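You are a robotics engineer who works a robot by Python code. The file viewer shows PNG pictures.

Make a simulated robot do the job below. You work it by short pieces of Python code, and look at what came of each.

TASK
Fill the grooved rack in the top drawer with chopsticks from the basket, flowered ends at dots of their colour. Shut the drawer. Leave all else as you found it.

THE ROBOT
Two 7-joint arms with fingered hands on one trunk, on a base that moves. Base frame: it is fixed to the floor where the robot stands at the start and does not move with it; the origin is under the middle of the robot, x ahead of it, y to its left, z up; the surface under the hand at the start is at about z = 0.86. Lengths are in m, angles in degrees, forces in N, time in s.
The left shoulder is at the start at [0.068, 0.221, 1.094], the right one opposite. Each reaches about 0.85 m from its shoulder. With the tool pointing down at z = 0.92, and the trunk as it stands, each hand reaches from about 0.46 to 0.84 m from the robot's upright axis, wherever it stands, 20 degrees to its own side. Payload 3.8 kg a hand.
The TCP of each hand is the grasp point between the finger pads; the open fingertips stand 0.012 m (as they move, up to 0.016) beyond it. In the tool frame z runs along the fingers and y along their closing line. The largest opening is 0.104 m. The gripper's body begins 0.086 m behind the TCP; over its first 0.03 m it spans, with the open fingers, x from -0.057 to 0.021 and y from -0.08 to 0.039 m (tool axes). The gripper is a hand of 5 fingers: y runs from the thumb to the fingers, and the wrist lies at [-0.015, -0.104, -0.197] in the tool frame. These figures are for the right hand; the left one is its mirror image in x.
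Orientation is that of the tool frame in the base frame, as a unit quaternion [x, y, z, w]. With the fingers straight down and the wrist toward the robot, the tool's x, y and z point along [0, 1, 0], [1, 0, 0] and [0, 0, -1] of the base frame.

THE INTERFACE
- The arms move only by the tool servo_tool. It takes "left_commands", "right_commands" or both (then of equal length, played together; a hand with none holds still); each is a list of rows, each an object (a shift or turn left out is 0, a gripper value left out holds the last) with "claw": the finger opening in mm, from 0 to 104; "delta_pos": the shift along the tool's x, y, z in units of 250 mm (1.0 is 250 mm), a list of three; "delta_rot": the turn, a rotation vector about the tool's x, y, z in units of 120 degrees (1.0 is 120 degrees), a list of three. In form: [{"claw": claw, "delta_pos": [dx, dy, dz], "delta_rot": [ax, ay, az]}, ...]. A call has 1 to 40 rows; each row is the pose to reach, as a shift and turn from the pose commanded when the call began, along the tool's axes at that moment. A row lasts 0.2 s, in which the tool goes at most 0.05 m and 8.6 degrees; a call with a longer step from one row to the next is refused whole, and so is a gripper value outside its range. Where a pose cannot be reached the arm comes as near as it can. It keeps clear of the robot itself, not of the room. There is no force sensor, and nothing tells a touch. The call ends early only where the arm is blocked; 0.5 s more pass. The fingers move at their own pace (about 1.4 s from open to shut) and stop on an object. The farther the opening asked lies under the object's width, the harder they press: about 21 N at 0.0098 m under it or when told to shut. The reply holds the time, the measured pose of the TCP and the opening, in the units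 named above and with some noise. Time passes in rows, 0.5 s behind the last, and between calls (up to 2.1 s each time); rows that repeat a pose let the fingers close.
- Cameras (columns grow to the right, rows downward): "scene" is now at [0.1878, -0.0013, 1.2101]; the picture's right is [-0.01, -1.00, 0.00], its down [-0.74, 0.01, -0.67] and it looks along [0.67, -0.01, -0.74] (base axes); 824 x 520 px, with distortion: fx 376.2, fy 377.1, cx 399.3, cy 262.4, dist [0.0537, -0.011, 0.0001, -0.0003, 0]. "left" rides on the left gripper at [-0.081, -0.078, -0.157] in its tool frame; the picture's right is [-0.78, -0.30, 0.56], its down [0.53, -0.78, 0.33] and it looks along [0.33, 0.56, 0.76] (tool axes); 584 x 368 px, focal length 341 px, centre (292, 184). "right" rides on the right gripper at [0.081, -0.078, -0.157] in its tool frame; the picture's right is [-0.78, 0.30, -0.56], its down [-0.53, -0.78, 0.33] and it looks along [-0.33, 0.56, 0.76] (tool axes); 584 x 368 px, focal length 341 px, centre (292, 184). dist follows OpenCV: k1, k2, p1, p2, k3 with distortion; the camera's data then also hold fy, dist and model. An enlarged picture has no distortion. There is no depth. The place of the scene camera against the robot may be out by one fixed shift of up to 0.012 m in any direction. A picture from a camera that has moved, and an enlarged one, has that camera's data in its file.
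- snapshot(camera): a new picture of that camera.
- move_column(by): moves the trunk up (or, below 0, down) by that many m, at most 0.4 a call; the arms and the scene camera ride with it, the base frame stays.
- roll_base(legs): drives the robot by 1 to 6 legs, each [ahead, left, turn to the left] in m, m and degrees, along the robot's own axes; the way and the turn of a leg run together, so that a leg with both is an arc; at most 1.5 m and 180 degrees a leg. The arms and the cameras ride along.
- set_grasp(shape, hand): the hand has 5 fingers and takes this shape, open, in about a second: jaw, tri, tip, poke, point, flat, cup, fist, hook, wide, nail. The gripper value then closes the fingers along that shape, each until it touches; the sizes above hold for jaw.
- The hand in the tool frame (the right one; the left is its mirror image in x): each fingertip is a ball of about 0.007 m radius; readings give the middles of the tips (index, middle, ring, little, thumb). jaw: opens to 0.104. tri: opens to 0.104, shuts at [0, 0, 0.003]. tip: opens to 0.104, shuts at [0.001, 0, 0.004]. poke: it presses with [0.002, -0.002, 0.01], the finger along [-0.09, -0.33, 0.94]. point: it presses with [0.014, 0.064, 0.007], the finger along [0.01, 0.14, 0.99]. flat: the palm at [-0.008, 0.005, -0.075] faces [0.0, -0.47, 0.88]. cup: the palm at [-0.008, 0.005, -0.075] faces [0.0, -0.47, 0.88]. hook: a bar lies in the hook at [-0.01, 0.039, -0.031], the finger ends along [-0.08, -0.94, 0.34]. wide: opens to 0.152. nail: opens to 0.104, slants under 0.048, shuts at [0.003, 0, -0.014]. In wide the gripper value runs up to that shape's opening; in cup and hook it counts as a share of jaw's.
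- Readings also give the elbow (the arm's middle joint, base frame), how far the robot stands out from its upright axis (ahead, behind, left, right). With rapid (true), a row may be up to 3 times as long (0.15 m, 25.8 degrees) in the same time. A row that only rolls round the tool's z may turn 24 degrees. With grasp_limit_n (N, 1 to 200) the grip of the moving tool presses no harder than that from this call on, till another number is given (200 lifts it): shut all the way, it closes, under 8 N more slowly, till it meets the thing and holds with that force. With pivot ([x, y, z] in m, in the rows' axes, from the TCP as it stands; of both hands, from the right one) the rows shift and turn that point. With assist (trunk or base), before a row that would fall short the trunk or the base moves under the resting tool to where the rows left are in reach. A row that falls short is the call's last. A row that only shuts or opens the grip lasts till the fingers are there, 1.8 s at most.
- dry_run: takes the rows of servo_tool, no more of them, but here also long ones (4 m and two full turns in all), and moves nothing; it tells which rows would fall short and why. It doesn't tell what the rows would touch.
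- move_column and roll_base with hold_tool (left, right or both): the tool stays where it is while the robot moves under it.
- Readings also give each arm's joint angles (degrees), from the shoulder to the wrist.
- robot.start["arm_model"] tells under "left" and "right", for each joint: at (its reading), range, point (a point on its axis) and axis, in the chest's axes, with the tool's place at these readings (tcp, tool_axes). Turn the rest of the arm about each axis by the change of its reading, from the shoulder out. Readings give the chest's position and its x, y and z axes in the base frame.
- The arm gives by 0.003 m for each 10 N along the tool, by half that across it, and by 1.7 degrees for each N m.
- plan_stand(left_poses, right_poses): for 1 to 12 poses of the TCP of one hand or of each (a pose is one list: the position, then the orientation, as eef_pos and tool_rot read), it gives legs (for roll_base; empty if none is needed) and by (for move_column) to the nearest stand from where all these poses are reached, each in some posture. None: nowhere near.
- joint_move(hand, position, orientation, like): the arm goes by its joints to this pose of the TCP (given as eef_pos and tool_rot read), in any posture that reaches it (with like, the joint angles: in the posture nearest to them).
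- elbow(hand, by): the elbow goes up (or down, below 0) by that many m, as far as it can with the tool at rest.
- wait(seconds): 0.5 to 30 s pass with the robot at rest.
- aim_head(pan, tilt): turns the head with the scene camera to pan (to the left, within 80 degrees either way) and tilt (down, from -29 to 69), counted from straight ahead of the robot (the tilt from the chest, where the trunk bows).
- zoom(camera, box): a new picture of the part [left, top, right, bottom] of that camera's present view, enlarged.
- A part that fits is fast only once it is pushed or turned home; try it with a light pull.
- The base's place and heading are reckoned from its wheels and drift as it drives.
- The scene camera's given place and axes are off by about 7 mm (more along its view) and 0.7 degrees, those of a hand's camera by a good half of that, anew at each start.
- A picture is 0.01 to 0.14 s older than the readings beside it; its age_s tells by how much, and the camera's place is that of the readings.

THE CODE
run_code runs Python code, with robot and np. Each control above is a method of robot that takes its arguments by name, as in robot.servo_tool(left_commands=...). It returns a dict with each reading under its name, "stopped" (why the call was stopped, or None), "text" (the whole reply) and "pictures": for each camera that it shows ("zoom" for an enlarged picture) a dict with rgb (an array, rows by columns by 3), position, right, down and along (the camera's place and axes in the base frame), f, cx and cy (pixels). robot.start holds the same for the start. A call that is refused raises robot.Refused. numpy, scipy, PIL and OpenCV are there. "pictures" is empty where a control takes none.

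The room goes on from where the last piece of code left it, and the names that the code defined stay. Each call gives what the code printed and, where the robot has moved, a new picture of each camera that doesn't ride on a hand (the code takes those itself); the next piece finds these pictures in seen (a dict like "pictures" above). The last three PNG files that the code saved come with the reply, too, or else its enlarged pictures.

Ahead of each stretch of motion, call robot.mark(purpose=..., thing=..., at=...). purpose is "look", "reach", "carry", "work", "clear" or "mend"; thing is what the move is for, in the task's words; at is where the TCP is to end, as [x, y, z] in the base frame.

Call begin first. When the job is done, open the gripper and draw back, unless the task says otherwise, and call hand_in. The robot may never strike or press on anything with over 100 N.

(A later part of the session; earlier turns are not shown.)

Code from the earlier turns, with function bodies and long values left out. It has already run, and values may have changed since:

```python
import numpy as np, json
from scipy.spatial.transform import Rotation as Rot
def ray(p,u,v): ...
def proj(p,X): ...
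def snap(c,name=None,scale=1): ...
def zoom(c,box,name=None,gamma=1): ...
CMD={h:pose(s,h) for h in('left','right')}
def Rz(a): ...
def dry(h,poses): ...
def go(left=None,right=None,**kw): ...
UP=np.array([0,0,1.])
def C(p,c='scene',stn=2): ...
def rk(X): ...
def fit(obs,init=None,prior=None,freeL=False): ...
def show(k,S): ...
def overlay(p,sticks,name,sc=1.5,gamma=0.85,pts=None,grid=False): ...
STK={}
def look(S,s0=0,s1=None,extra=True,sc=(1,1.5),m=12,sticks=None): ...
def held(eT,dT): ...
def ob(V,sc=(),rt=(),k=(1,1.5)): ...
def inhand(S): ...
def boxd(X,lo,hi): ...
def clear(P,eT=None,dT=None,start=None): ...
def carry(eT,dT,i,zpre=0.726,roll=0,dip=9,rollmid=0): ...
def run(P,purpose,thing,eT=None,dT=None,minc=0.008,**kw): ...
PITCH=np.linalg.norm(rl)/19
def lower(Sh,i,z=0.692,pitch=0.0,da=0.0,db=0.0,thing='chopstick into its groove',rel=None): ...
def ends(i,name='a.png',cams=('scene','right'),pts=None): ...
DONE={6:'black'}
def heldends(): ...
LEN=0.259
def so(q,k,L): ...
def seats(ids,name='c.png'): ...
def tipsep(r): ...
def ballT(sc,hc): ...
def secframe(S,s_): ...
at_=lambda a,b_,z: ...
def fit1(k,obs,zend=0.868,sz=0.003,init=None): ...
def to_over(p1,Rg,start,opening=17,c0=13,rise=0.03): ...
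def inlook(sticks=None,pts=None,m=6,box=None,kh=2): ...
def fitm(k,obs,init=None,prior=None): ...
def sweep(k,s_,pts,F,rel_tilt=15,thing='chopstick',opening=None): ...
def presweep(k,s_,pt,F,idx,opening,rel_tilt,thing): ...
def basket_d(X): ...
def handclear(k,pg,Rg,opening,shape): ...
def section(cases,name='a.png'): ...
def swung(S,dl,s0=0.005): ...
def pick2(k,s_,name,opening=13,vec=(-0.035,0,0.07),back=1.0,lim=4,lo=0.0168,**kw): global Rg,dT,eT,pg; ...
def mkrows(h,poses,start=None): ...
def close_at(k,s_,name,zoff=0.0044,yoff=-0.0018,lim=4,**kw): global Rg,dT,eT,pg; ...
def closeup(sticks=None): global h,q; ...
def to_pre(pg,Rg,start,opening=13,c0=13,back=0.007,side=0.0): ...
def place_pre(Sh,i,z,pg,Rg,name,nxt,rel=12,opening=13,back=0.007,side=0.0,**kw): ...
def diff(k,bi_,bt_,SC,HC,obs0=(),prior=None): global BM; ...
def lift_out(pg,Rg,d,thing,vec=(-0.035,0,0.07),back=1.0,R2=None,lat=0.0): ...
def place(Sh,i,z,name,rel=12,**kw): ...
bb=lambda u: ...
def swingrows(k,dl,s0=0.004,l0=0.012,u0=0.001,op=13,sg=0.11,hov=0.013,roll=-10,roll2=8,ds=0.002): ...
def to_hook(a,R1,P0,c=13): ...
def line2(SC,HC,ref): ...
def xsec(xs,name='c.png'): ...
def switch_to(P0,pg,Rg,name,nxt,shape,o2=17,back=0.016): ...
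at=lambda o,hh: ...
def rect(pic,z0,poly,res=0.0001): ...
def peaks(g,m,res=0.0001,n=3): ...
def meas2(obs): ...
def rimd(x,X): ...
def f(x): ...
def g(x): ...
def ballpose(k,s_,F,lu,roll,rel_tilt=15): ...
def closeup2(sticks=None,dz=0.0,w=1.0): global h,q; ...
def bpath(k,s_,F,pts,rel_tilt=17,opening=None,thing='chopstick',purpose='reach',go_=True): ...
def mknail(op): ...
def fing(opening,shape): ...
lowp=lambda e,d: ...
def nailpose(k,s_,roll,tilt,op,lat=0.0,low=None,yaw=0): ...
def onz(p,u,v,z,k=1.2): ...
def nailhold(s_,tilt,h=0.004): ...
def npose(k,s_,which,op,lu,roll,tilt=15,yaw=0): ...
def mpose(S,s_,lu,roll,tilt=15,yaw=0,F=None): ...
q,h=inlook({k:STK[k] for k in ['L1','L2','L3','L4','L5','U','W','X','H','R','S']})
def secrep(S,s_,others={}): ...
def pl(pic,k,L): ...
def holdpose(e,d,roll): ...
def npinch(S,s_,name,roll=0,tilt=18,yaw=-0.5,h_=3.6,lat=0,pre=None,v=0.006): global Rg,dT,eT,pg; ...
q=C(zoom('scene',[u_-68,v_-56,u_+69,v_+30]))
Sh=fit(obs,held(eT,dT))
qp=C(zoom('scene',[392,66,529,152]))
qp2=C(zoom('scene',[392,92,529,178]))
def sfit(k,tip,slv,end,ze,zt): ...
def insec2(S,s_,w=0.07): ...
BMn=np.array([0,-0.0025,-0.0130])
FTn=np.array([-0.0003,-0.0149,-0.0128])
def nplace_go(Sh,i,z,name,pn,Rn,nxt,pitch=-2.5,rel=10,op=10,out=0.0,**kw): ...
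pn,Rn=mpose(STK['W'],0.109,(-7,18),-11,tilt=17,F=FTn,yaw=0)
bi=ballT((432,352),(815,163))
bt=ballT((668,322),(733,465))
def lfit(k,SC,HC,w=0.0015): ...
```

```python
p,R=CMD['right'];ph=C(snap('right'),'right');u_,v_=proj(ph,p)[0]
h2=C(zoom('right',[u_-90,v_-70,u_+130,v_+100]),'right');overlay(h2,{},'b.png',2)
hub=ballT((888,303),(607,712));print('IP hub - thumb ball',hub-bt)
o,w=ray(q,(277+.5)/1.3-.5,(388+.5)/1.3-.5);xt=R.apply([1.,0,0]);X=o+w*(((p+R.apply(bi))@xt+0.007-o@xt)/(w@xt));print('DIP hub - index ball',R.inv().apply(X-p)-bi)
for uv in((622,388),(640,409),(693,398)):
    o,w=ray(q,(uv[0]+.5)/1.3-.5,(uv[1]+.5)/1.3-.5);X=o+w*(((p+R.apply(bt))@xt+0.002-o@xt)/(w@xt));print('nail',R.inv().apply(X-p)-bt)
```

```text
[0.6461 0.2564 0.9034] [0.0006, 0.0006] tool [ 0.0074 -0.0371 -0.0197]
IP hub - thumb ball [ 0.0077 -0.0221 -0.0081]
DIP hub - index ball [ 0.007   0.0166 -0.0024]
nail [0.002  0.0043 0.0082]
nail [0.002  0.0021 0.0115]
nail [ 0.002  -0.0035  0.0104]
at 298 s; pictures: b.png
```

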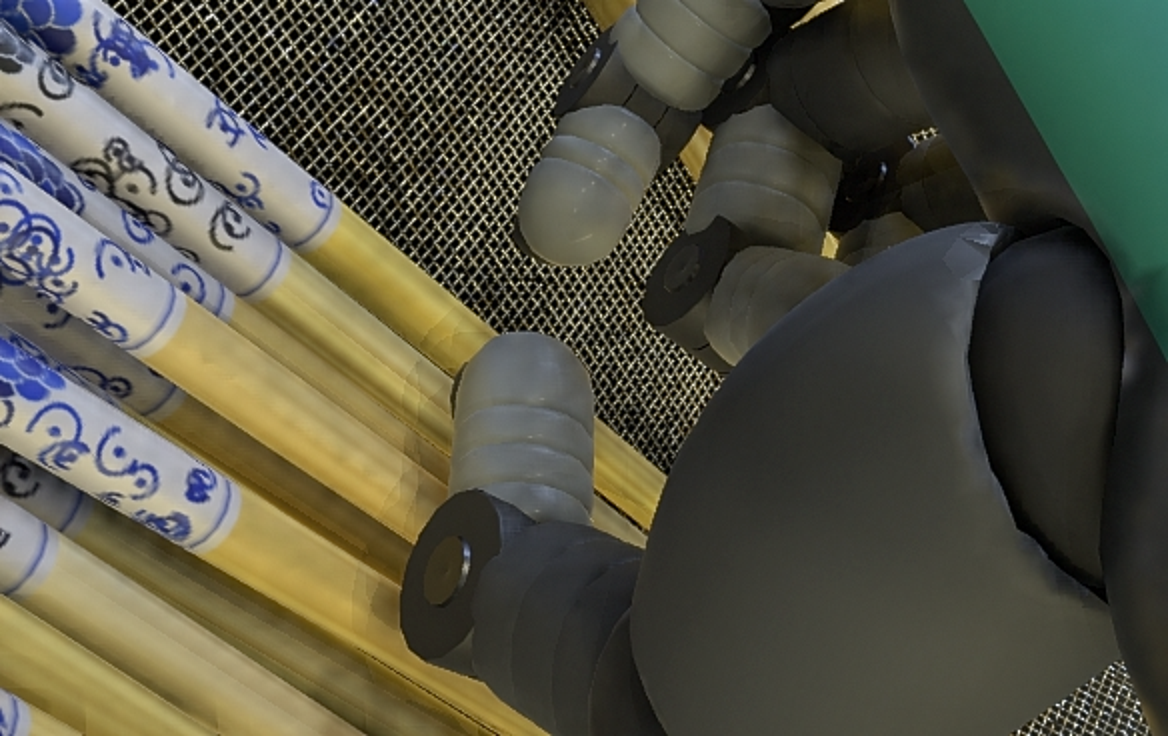

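```python
def stroke(k,s_,F,pts,tilt,name,purpose='reach'):
    S=STK[k] if isinstance(k,str) else k
    P=[(*mpose(S,s_,pt[:2],pt[2],tilt=tilt,F=F,yaw=pt[4] if len(pt)>4 else 0),pt[3]) for pt in pts]
    t=dry('right',P).split('\n')[0];assert t.startswith('every'),t
    robot.mark(purpose=purpose,thing=name,at=[float(v) for v in P[-1][0]])
    r=go(right=P);print('sep',round(tipsep(r),4),r['right_fingertips'][0],r['right_fingertips'][4]);return r
Ft=bt+np.array([0,0.002,0])
r=stroke('W',0.109,Ft,[(-2,15.5,-6,6.5),(-0.5,12.8,-2,6.5),(0,11.0,-2,6.5),(4.5,11.0,-2,6.5),(9,11.0,-2,6.5),(9.5,14.5,-2,6.5),(3,15.5,-5,6.5),(-3.5,14.5,-8,6.5)],17,'blue chopstick in the basket')
closeup2({k:STK[k] for k in['W','X']},dz=0.008,w=1.3)
```

```text
right at [0.6547 0.2922 0.8772] err [-0.0001 -0.0004 -0.0009] rot err [-0.13  0.02  0.08] gap 0.0076 q [99.1, 50.5, -86.6, 52.7, 109.3, -64.3, -74.9] elbow [0.3277, 0.0569, 1.0829]
t 300.0 stopped None
sep 0.0211 [0.0045, 0.0105, -0.014] [0.0027, -0.0105, -0.014]
at 300 s; pictures: scene, a.png, b.png
```

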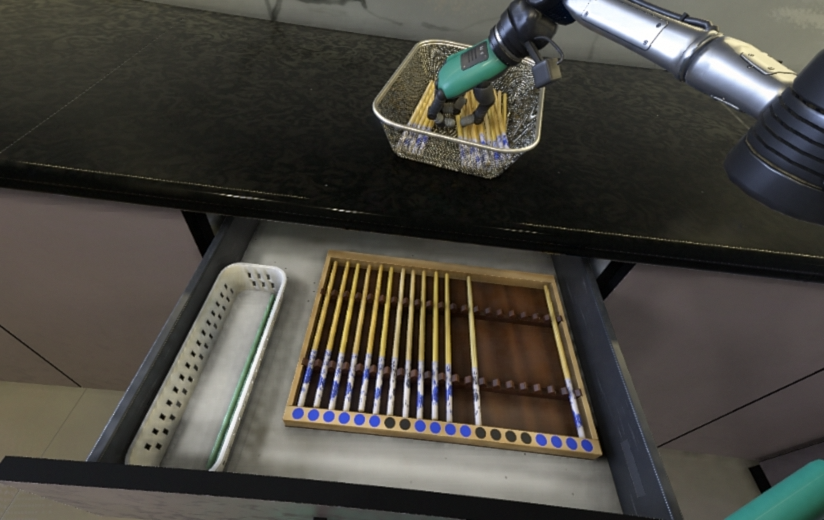

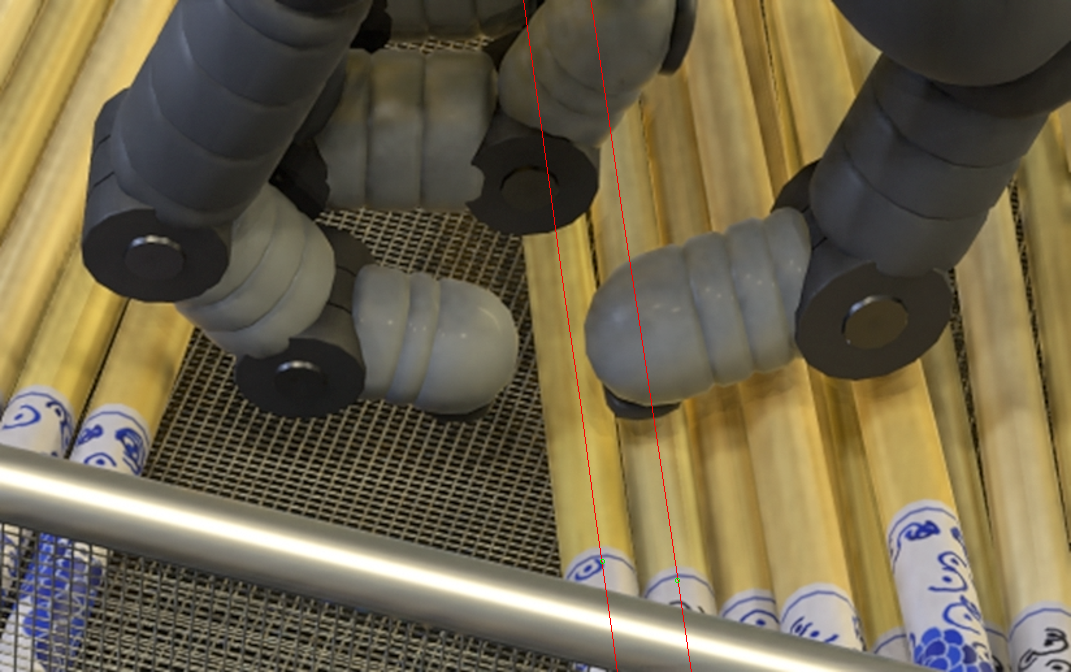

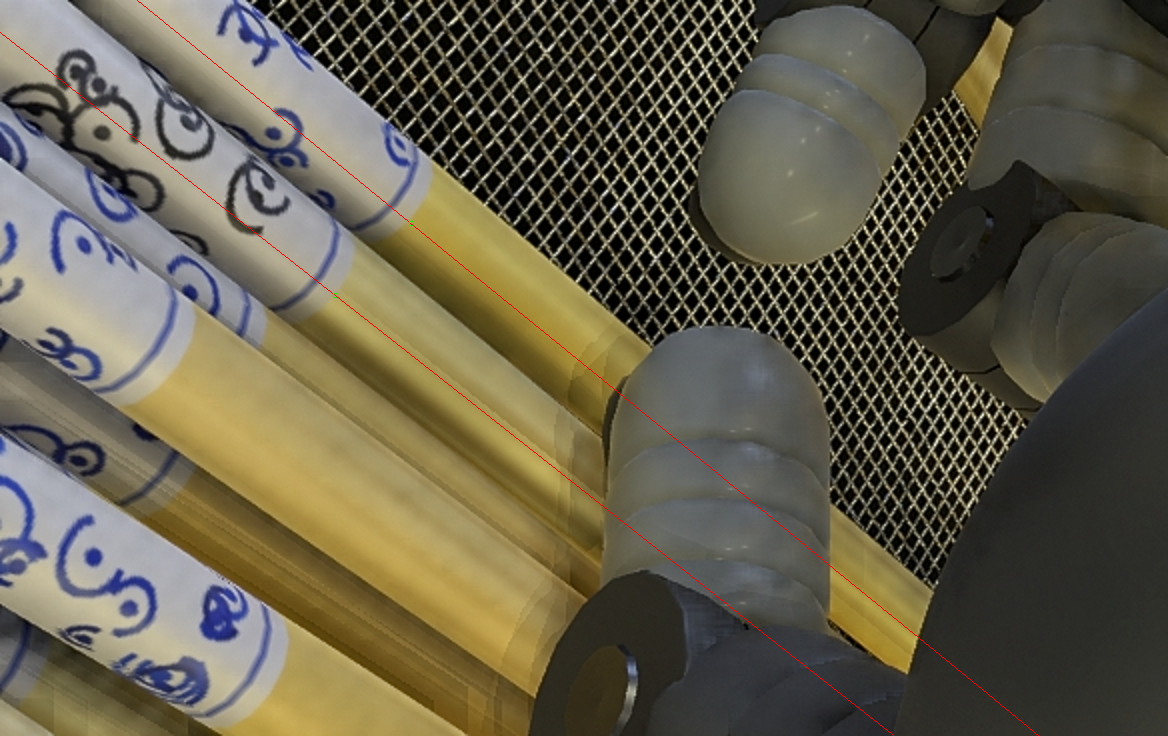

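```python
def stroke(k,s_,F,pts,tilt,name,purpose='reach'):
    S=STK[k] if isinstance(k,str) else k
    P=[(*mpose(S,s_+(pt[4] if len(pt)>4 else 0)/1000,pt[:2],pt[2],tilt=tilt,F=F,yaw=pt[5] if len(pt)>5 else 0),pt[3]) for pt in pts]
    t=dry('right',P).split('\n')[0];assert t.startswith('every'),t
    robot.mark(purpose=purpose,thing=name,at=[float(v) for v in P[-1][0]])
    r=go(right=P);print('sep',round(tipsep(r),4),r['right_fingertips'][0],r['right_fingertips'][4]);return r
bi=ballT((455,348),(790,175));bt=ballT((655,336),(718,437));Ft=bt
lfit('W',[(555,245),(580,420),(600,562,'s')],[(220,50),(395,200,'s'),(610,372),(880,590)]);secrep(STK['W'],0.109,{k:STK[k] for k in['X','V1','L5']})
r=stroke('W',0.109,Ft,[(-2,11,-7,None,-1),(-1.5,8.8,-7,None,-1),(2.5,8.8,-4,None,0),(6.5,8.8,-2,None,1.3),(10,9.0,1,None,2.5),(11,11.5,1,None,2.8),(9,14.5,-1,None,2.5),(2,14.5,-5,None,1.5),(-3,13.5,-8,None,0)],17,'blue chopstick in the basket')
closeup2({k:STK[k] for k in['W','X']},dz=0.008,w=1.3)
```

```text
[0.6469 0.3014 0.8885] [0.0004, 0.0004] tool [ 0.0031  0.008  -0.0131]
[0.6501 0.2804 0.8918] [0.0004, 0.0004] tool [ 0.0022 -0.0135 -0.0132]
W end [0.5421 0.2731 0.8765] az 6.2 pitch 0.4 L 0.2590 cost 0.4 tip [0.7996 0.3011 0.8784]
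{'idx': (16.8, 11.2, 107), 'th': (-4.4, 14.5, 108), 'X': (-8.5, -0.4, 109), 'V1': (-20.9, 6.0, 109), 'L5': (50.5, 1.1, 109)}
right at [0.6568 0.294  0.8752] err [ 0.0014 -0.0001 -0.0019] rot err [ 0.11 -0.05 -0.13] gap 0.0073 q [100.1, 50.2, -88.8, 52.3, 110.9, -63.4, -75.5] elbow [0.3282, 0.0566, 1.0834]
t 302.2 stopped None
sep 0.0211 [0.0045, 0.0105, -0.014] [0.0027, -0.0105, -0.014]
at 302 s; pictures: scene, a.png, b.png
```

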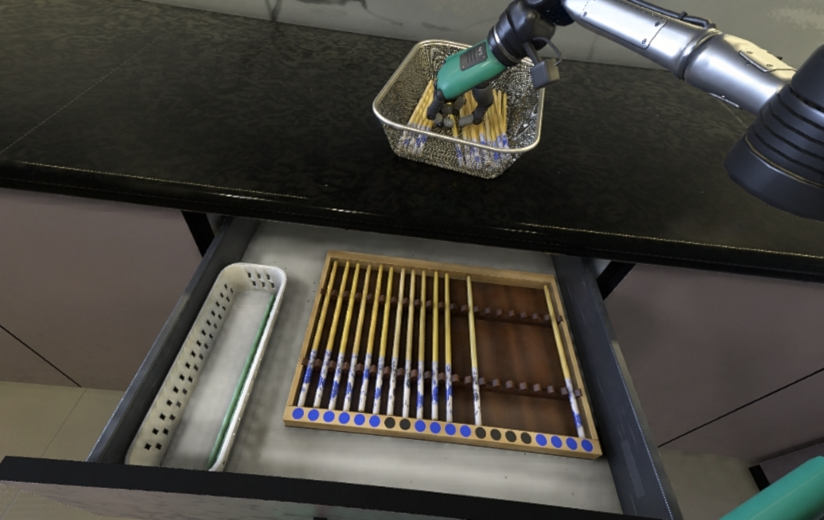

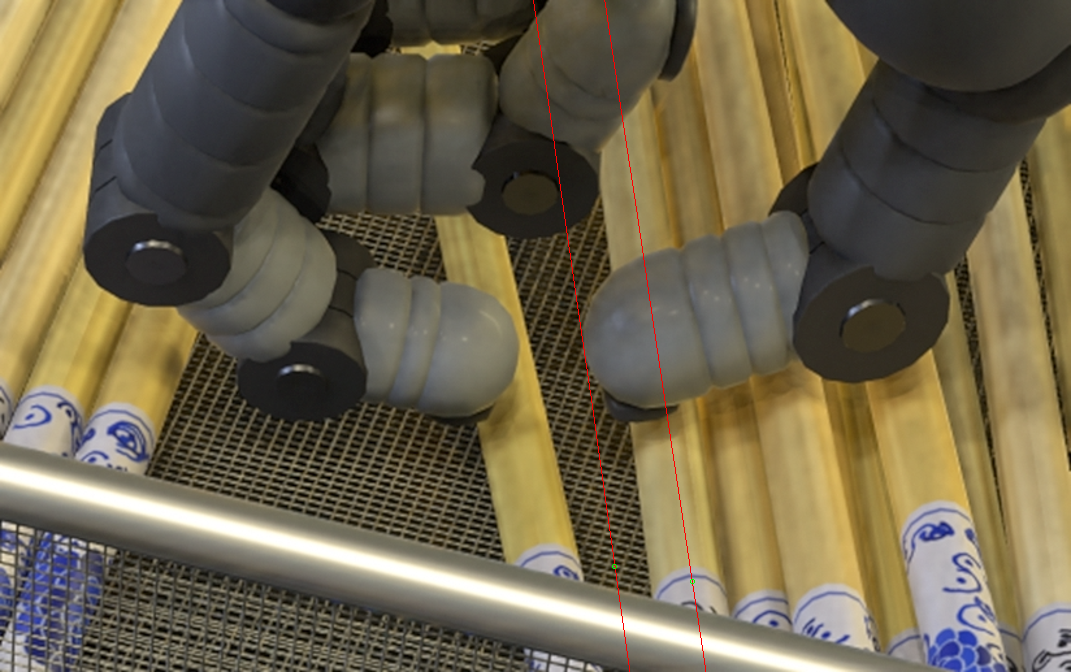

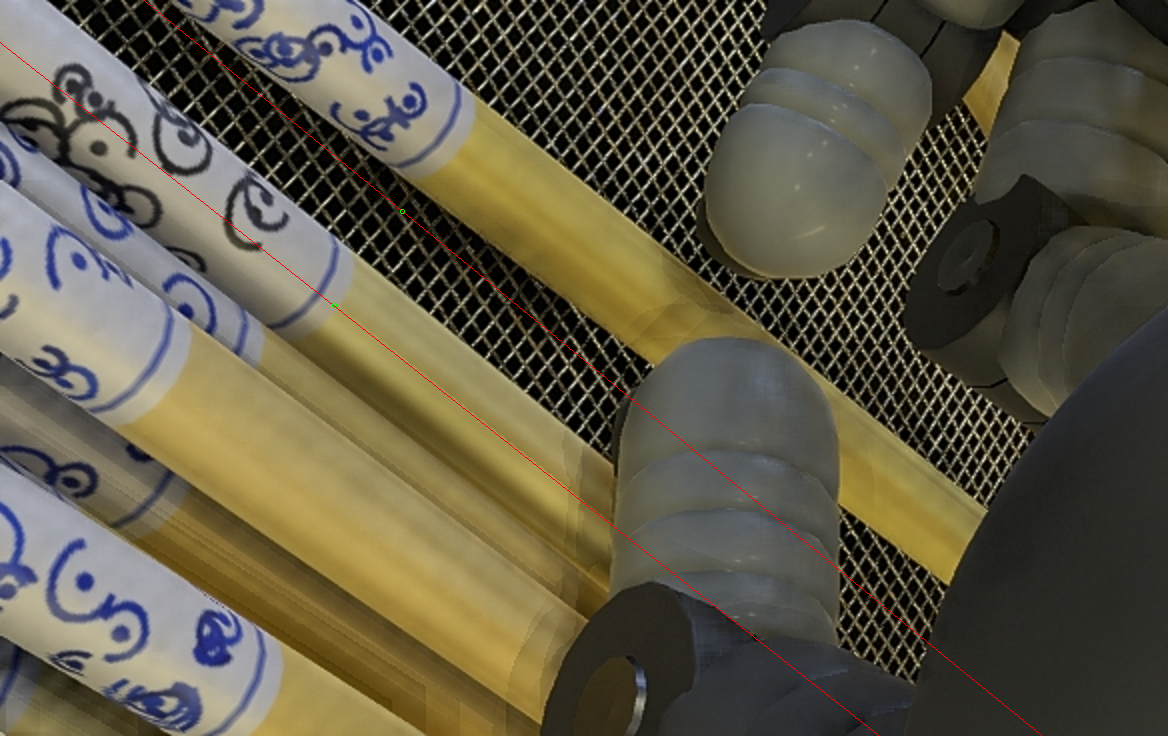

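```python
bi=ballT((455,352),(797,188));bt=ballT((654,338),(726,450));BM=(bi+bt)/2
def lfit(k,SC,HC,wy=0.05):
    S0_=STK[k];obs=so(q,1.3,[(x[2] if len(x)>2 else 'o',*x[:2]) for x in SC])+so(h,2,[(x[2] if len(x)>2 else 'o',*x[:2]) for x in HC])
    STK[k]=fit(obs,S0_,prior=lambda e,d:[((d-S0_['d'])[1])/wy,((d-S0_['d'])[2])/0.01,((e-S0_['e'])@S0_['d'])/0.004]);show(k,STK[k])
lfit('W',[(473,245),(515,440),(549,560,'s')],[(290,15),(437,132,'s'),(640,290),(940,530)])
lfit('X',[(632,160),(673,470),(692,585,'s')],[(90,90),(312,282,'s'),(570,490)])
secrep(STK['W'],0.109,{k:STK[k] for k in['X','V1','L5']})
```

```text
[0.6492 0.3027 0.8868] [0.0004, 0.0004] tool [ 0.0018  0.0078 -0.0119]
[0.6525 0.2817 0.89  ] [0.0003, 0.0003] tool [ 0.0007 -0.0138 -0.0118]
W end [0.5429 0.2766 0.8751] az 8.7 pitch 0.1 L 0.2590 cost 1.9 tip [0.7989 0.3159 0.8754]
X end [0.5394 0.2665 0.8778] az 5.2 pitch -0.3 L 0.2590 cost 0.7 tip [0.7974 0.2898 0.8765]
{'idx': (9.8, 11.5, 109), 'th': (-11.6, 14.8, 109), 'X': (-16.5, 1.9, 109), 'V1': (-29.1, 8.0, 109), 'L5': (42.6, 3.1, 109)}
at 302 s; pictures: none, as the robot has not moved
```

```python
SW=STK['W']
P=[(*mpose(SW,0.110+ds/1000,lu,ro,tilt=17,F=bt,yaw=yw),None) for lu,ro,ds,yw in(((-9.8,11.6),-9,0,0),((-7.7,9.2),-10,0.5,0),((-5.7,7.4),-10,1,1),((-4.2,6.0),-10,1.5,2))]
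pg,Rg,_=P[-1];P+=[(pg,Rg,None),(pg,Rg,0)]
print(dry('right',P).split('\n')[0])
robot.mark(purpose='reach',thing='blue chopstick in the basket',at=[float(v) for v in pg])
r=go(right=P,grasp_limit_n=5);print('sep',tipsep(r),r['right_fingertips'][0],r['right_fingertips'][4])
X0,l,u=secframe(SW,0.11);eT=Rg.inv().apply(SW['e']+l*0.0063-pg);dT=Rg.inv().apply(SW['d'])
def swing(pg,Rg,S,steps,name):
    X0,l,u=secframe(S,0.11);c=pg+Rg.apply(BMn);P=[]
    for bk,lt,up,yaw,pit in steps:
        dR=Rz(yaw)*Rot.from_rotvec(l*np.radians(-pit));P.append((c-S['d']*bk/1000+l*lt/1000+UP*up/1000-(dR*Rg).apply(BMn),dR*Rg,0))
    robot.mark(purpose='carry',thing=name,at=[float(v) for v in P[-1][0]])
    r=go(right=P);print('sep',round(tipsep(r),4),r['right_fingertips'][0],r['right_fingertips'][4]);return r
if tipsep(r)>0.0155: r=swing(pg,Rg,SW,[(0,0,4,-1.5,-1.2),(0,-1,8,-4,-2.5),(2,-2,14,-6,-3),(5,-2,24,-6,-3),(10,-2,42,-6,-3),(17,-2,60,-6,-3),(22,-2,72,-6,-3)],'blue chopstick')
V=look(held(eT,dT))
```

```text
every row is in reach
right at [0.6576 0.3013 0.8697] err [ 0.001  -0.0001  0.0017] rot err [ 0.09 -0.13  0.31] gap 0.0035 q [99.8, 47.8, -89.2, 50.3, 109.5, -63.8, -75.8] elbow [0.3288, 0.0709, 1.0838]
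t 304.3 stopped None
sep 0.01824965753103329 [0.0038, 0.008, -0.0145] [0.0029, -0.0102, -0.0155]
right at [0.6355 0.2967 0.94  ] err [0.001  0.0011 0.0003] rot err [-0.04 -0.04  0.17] gap 0.0018 q [107.1, 51.2, -88.1, 57.7, 105.1, -71.2, -61.7] elbow [0.324, 0.0529, 1.111]
t 306.2 stopped None
sep 0.0171 [0.0039, 0.0066, -0.0126] [0.0029, -0.0102, -0.0155]
at 306 s; pictures: scene, a.png, b.png
```

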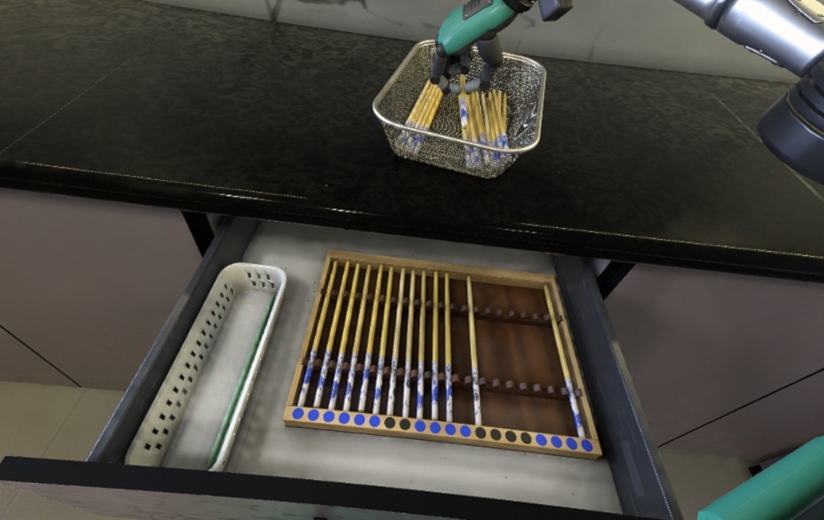

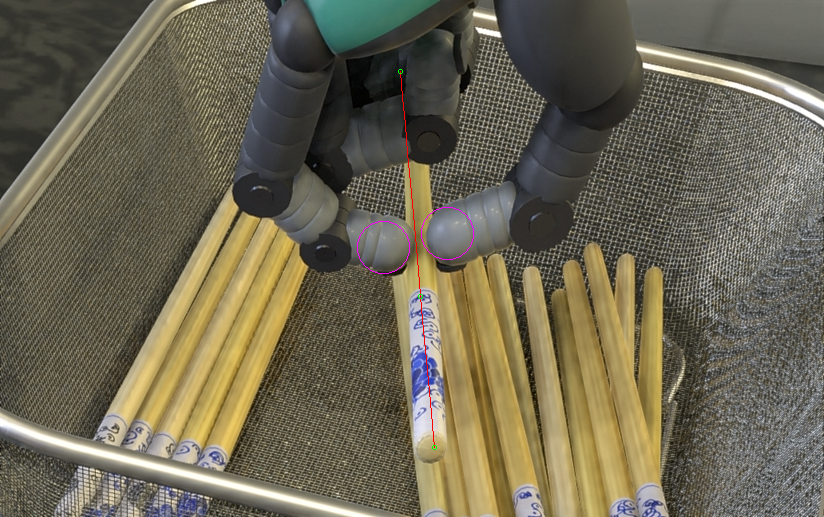

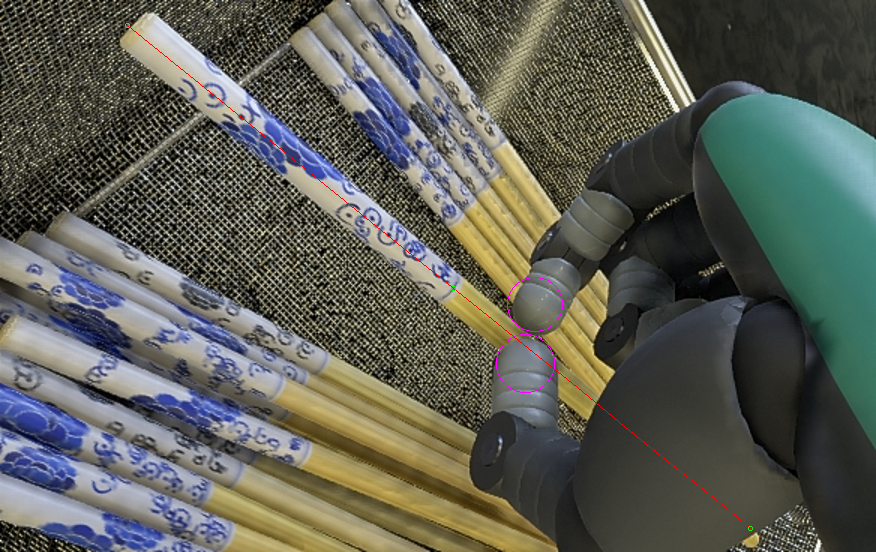

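```python
rr=robot.snapshot(camera='right');print([k for k in rr])
V2=look(held(eT,dT));print(np.abs(V2['right']['rgb'].astype(int)-V['right']['rgb']).mean())
Sh=fit(ob(V,[('e',430,448),('s',423,296),('o',418,175)],[('e',137,30),('s',449,291),('o',580,398),('t',751,538)]),held(eT,dT));show('W',Sh);eT,dT=inhand(Sh)
GI=18;P=carry(eT,dT,17.85,zpre=0.720,roll=-15,rollmid=-14,dip=5)
print(len(P),clear(P,eT,dT),dry('right',P)[:30])
```

```text
['stopped', 'text', 'taken', 'pictures']
3.1707225903315464
W end [0.521  0.2905 0.952 ] az 2.0 pitch -2.4 L 0.2590 cost 0.6 tip [0.7796 0.2994 0.9411]
in tool: dir [-0.958   0.0201  0.2861] yaw 1.2 tilt 16.6 grip at 0.1141 nearest [-0.0021 -0.0025 -0.0068]
18 {'hand-wall': 0.023, 'hand-rim': 0.03, 'stick-counter': 0.019, 'stick-rim': -0.004} every row is in reach
right fi
at 306 s; pictures: scene, a.png, b.png
```

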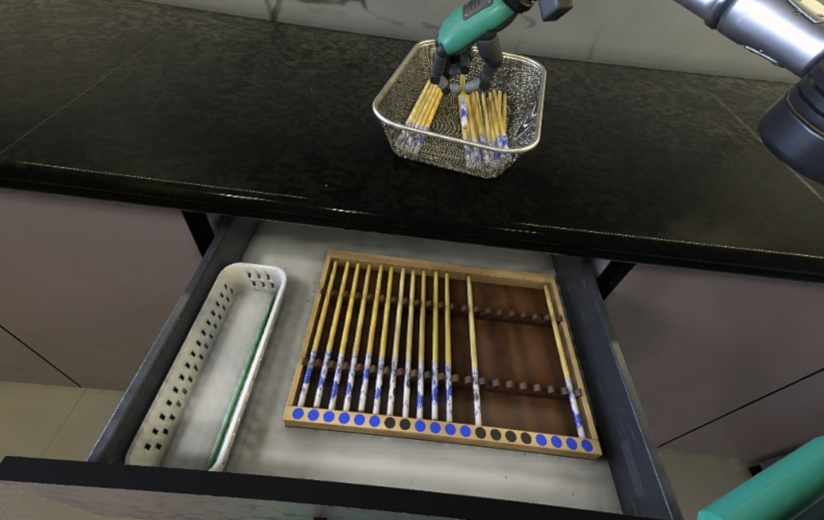

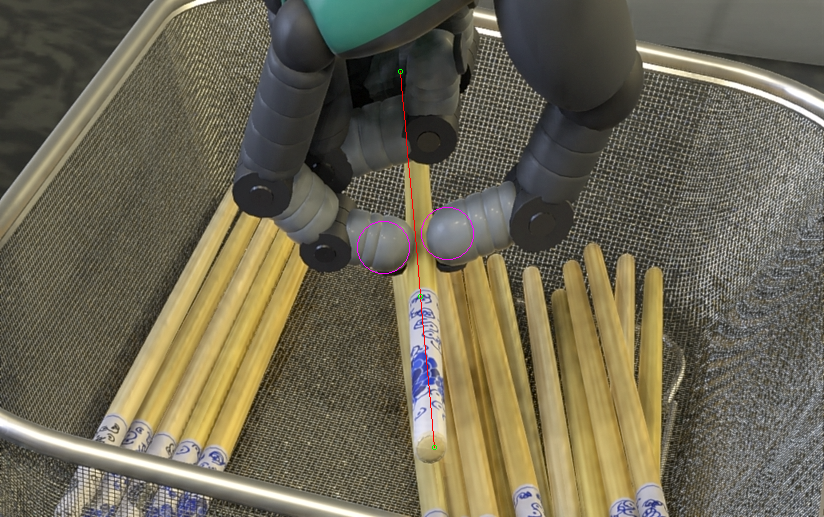

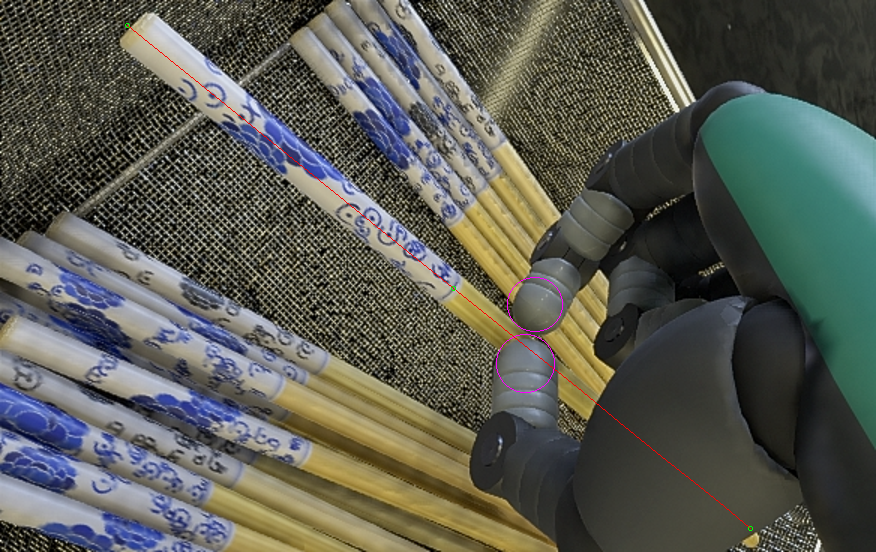

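```python
RIMTOP=0.9445
print([ (p+R.apply(eT)).round(3) for p,R,c in P[:3]])
STK.pop('W');r=run(P,'carry','blue chopstick to its groove',eT,dT,minc=0.003);print(tipsep(r))
```

```text
[array([0.498, 0.281, 0.969]), array([0.463, 0.267, 0.996]), array([0.428, 0.252, 1.022])]
18 rows {'hand-wall': 0.023, 'stick-counter': 0.019, 'stick-rim': 0.008} every row is in reach
right at [0.3597 0.0972 0.7126] err [ 0.0023 -0.0005  0.0001] rot err [-0.27  0.1   0.06] gap 0.0025 q [104.1, 113.4, -124.1, 126.5, 77.6, -39.8, -56.7] elbow [0.1009, -0.1581, 1.0705]
t 310.9 stopped None
0.017123375835389473
at 311 s; pictures: scene
```

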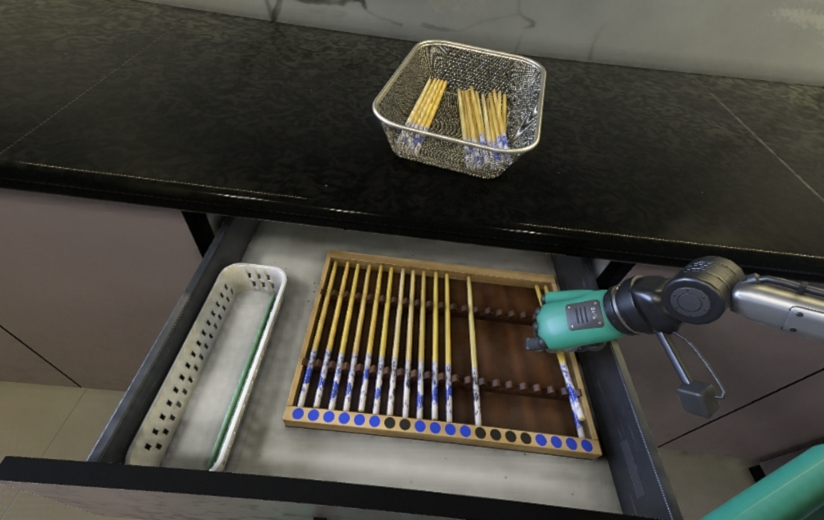

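```python
M=ends(GI,pts=heldends());ph=C(snap('right','c.png',1.5),'right')
qp=C(zoom('scene',[392,66,529,152]));qp2=C(zoom('scene',[392,92,529,178]));overlay(qp,{k:STK[k] for k in['L1','L2','L3','L4','L5','X','H','V1']},'b.png',1.4)
```

```text
at 311 s; pictures: a.png, c.png, b.png
```

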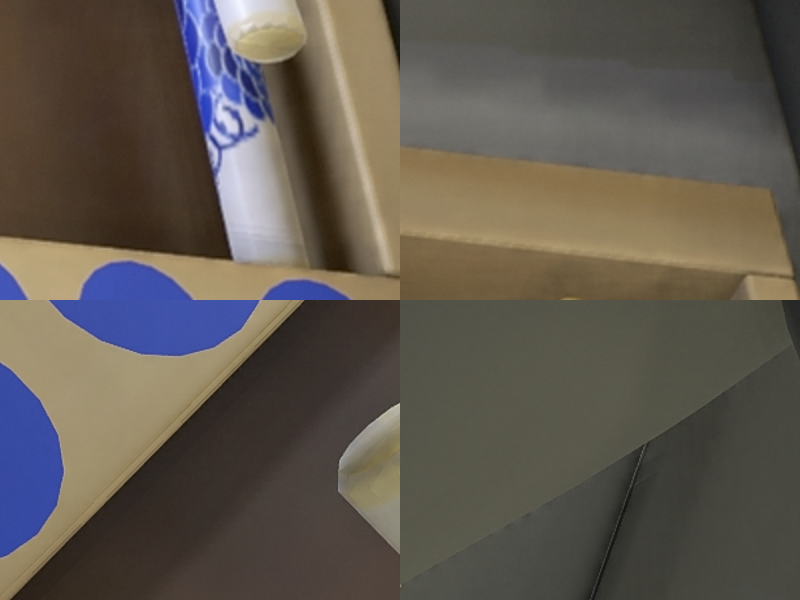

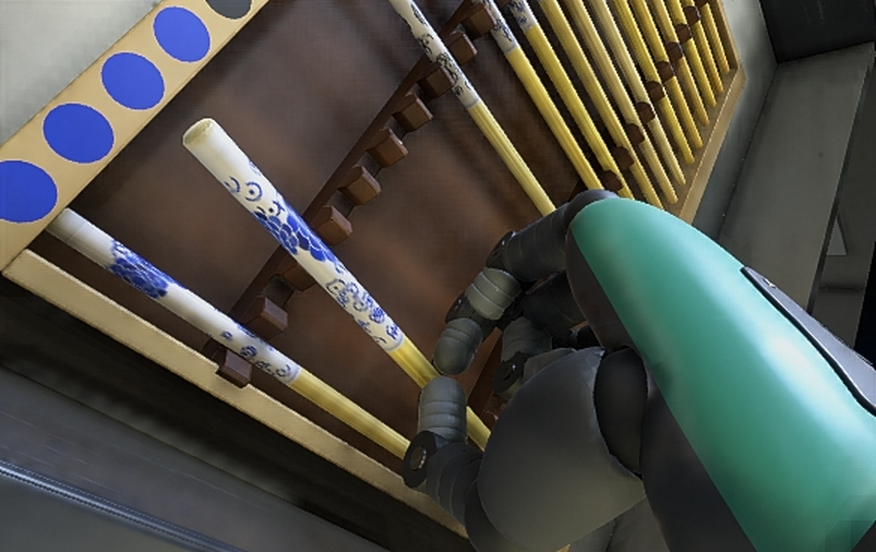

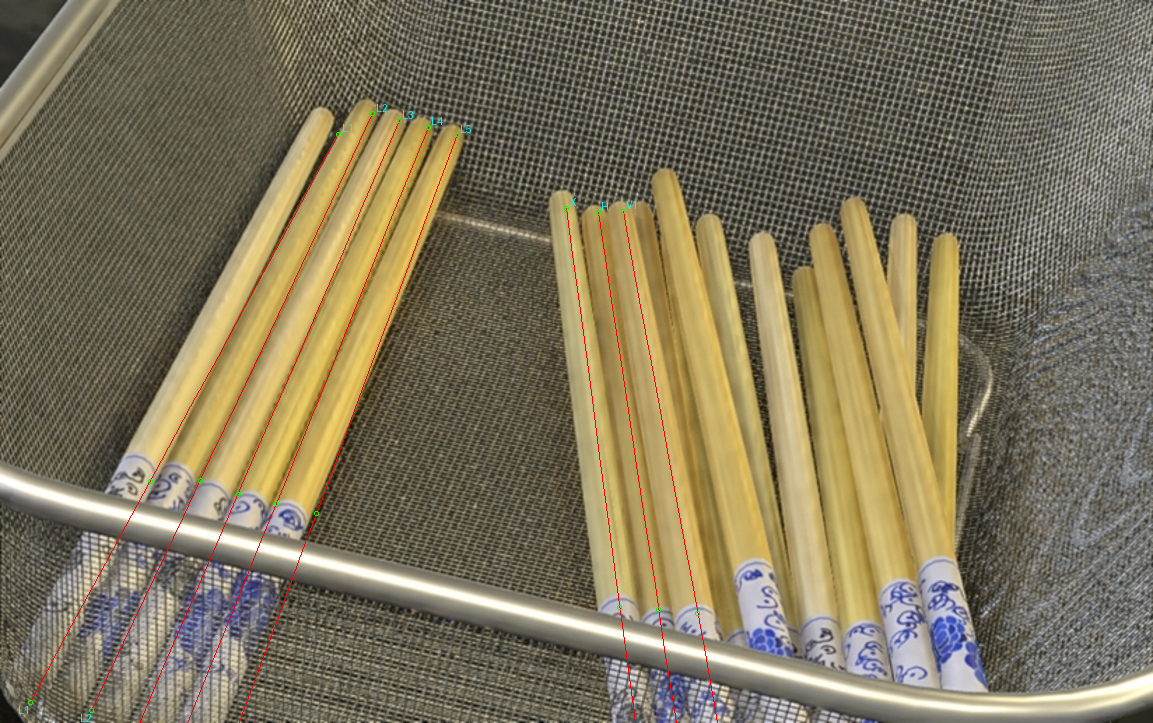

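```python
q=C(zoom('scene',[505,262,642,348]));overlay(q,{},'a.png',1.3);q_b=C(zoom('scene',[505,340,642,426]));overlay(q_b,{},'b.png',1.3)
```

```text
at 311 s; pictures: a.png, b.png
```

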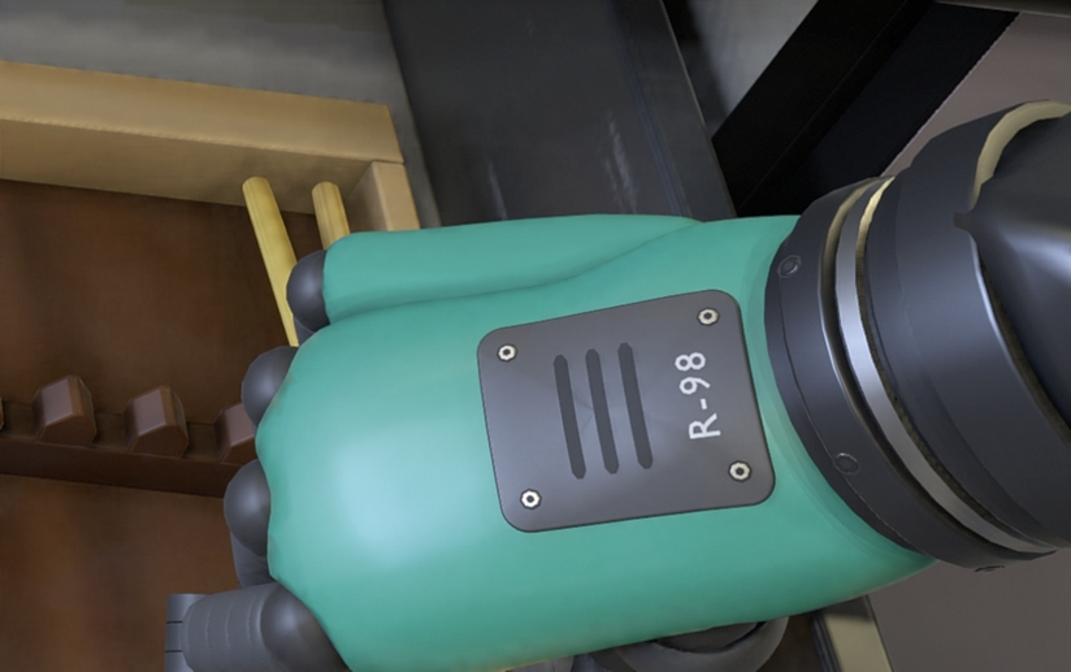

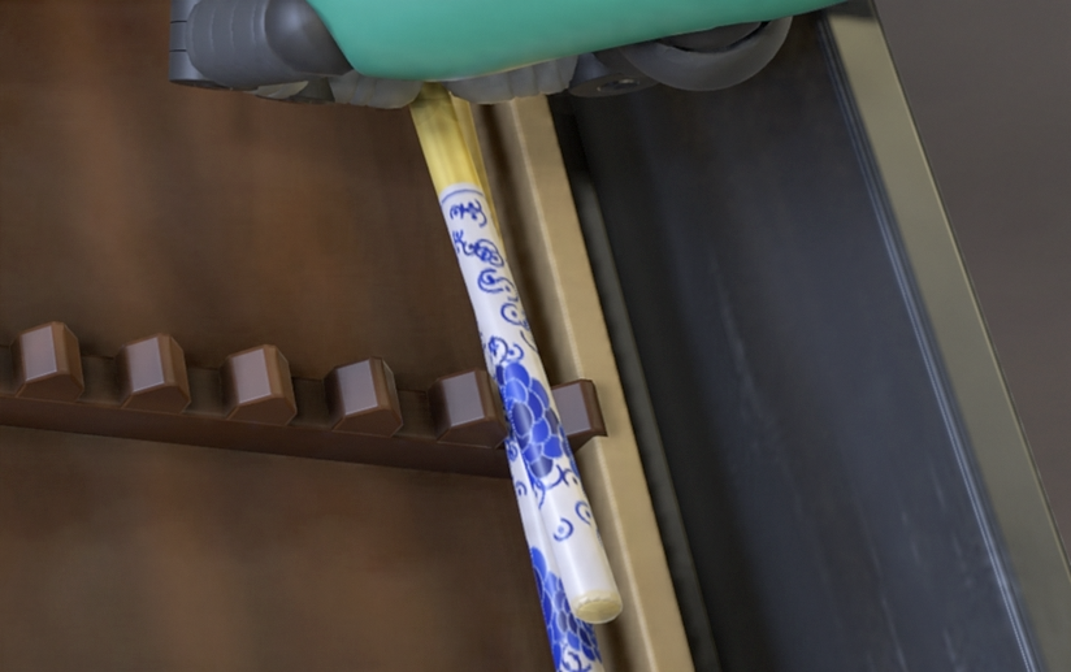

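```python
obs=so(q,1.3,[('t',256,187),('o',296,325)])+so(q_b,1.3,[('e',597,606),('s',462,190),('o',432,105)])+so(ph,1.5,[('e',200,131),('s',394,345),('o',487,445),('o',428,383)])
Sh=fit(obs,held(eT,dT));print(rk(Sh['e']),rk(Sh['e']+Sh['d']*LEN),Sh['cost'],Sh['pt']);inhand(Sh)
print('at far comb',rk(Sh['e']+Sh['d']*0.195),-18*PITCH)
```

```text
[ 0.0155 -0.3547  0.7406] [ 0.2681 -0.3635  0.6842] 3.0352127665027795 -12.594942412163798
in tool: dir [-0.8711  0.0434  0.4891] yaw 2.9 tilt 29.3 grip at 0.1128 nearest [-0.0015 -0.0044 -0.0022]
at far comb [ 0.2057 -0.3613  0.6981] -0.35845284873215266
at 311 s; pictures: none, as the robot has not moved
```

```python
def sfit2(k,tip,slv,dz=0):
    S0_=STK[k];obs=so(qp,1.4,[('t',*tip),('s',*slv)]);ze=S0_['e'][2]+dz;zt=(S0_['e']+S0_['d']*LEN)[2]
    STK[k]=fit(obs,S0_,prior=lambda e,d:[(e[2]-ze)/0.001,((e+d*LEN)[2]-zt)/0.002]);show(k,STK[k])
sfit2('L5',(453,133),(290,513),0.001);sfit2('L4',(421,124),(249,504),0.001);sfit2('L3',(394,117),(212,493),0.002);sfit2('L2',(366,107),(174,475),0.003);sfit2('L1',(322,115),(136,466),0.002);sfit2('X',(561,199),(618,609))
print(insec2(STK['L5'],0.113,0.085))
FI6=np.array([0.0018,0.0078,-0.0122]);FT6=np.array([0.0007,-0.0138,-0.012])
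pn,Rn=mpose(STK['L5'],0.112,(2.5,18),8,tilt=17,F=FI6,yaw=0)
print(pn,dry('right',[(pn,Rn,None)])[:80],handclear('L5',pn,Rn,6.5,'nail'))
print(dry('right',lower(Sh,18,0.6955,pitch=-4))[:30])
```

```text
L5 end [0.5541 0.3516 0.8769] az -7.3 pitch 1.6 L 0.2590 cost 0.4 tip [0.8109 0.3184 0.8839]
L4 end [0.555  0.3601 0.8771] az -7.5 pitch 1.6 L 0.2590 cost 0.7 tip [0.8117 0.3261 0.8844]
L3 end [0.5551 0.3682 0.8785] az -7.9 pitch 1.4 L 0.2590 cost 0.8 tip [0.8116 0.3326 0.885 ]
L2 end [0.5559 0.3766 0.8815] az -8.3 pitch 1.0 L 0.2590 cost 1.1 tip [0.8122 0.3394 0.886 ]
L1 end [0.5502 0.3828 0.8872] az -7.5 pitch -0.5 L 0.2590 cost 0.9 tip [0.807  0.3491 0.8848]
X end [0.5403 0.2665 0.8775] az 5.6 pitch 0.2 L 0.2590 cost 0.8 tip [0.7981 0.2916 0.8782]
{'L1': (30.2, 6.2, 121), 'L2': (23.2, 3.5, 114), 'L3': (15.5, 1.4, 114), 'L4': (8.2, 0.4, 113), 'L5': (0.0, 0.0, 113), 'X': (-59.6, -2.1, 119), 'H': (-68.2, -2.7, 117), 'V1': (-73.2, 3.3, 127), 'H2': (-80.2, -1.5, 120)}
[0.6697 0.3329 0.8859] every row is in reach
right fingertips at the last pose, as now bent (base frame {'basket': '10(4)'}
turn [ 0.7 -8.6  1.9] shift [-0.0016  0.0007 -0.0169]
every row is in reach
right fi
at 311 s; pictures: scene
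```

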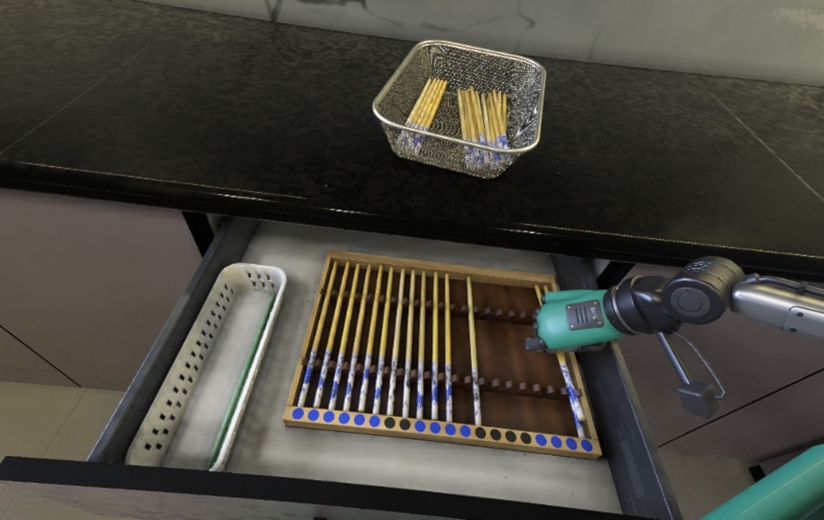

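```python
r=nplace_go(Sh,18,0.695,'blue chopstick',pn,Rn,'next blue chopstick',pitch=-4,out=0.3,op=6.5)
closeup2({k:STK[k] for k in['L5','L4']},dz=0.008,w=1.3);seats([18,19])
```

```text
turn [ 0.7 -8.6  1.9] shift [-0.0016  0.0007 -0.0174]
wall 0.0128 low 0.6915
right at [0.3568 0.0979 0.6914] err [ 0.001   0.0002 -0.0011] rot err [-0.24  0.    0.04] gap 0.0108 q [96.3, 113.7, -125.2, 128.9, 61.6, -26.3, -49.3] elbow [0.1011, -0.1606, 1.0835]
t 313.2 stopped None
22 rows {'hand-counter': 0.028, 'hand-wall': 0.017, 'hand-rim': 0.022} every row is in reach
right at [0.6688 0.3323 0.885 ] err [-0.0009 -0.0006 -0.0009] rot err [-0.45  0.12  0.21] gap 0.0072 q [95.6, 53.5, -84.4, 58.7, 113.9, -47.3, -63.5] elbow [0.3243, 0.0407, 1.0714]
t 318.5 stopped None
at 319 s; pictures: scene, a.png, b.png, c.png
```

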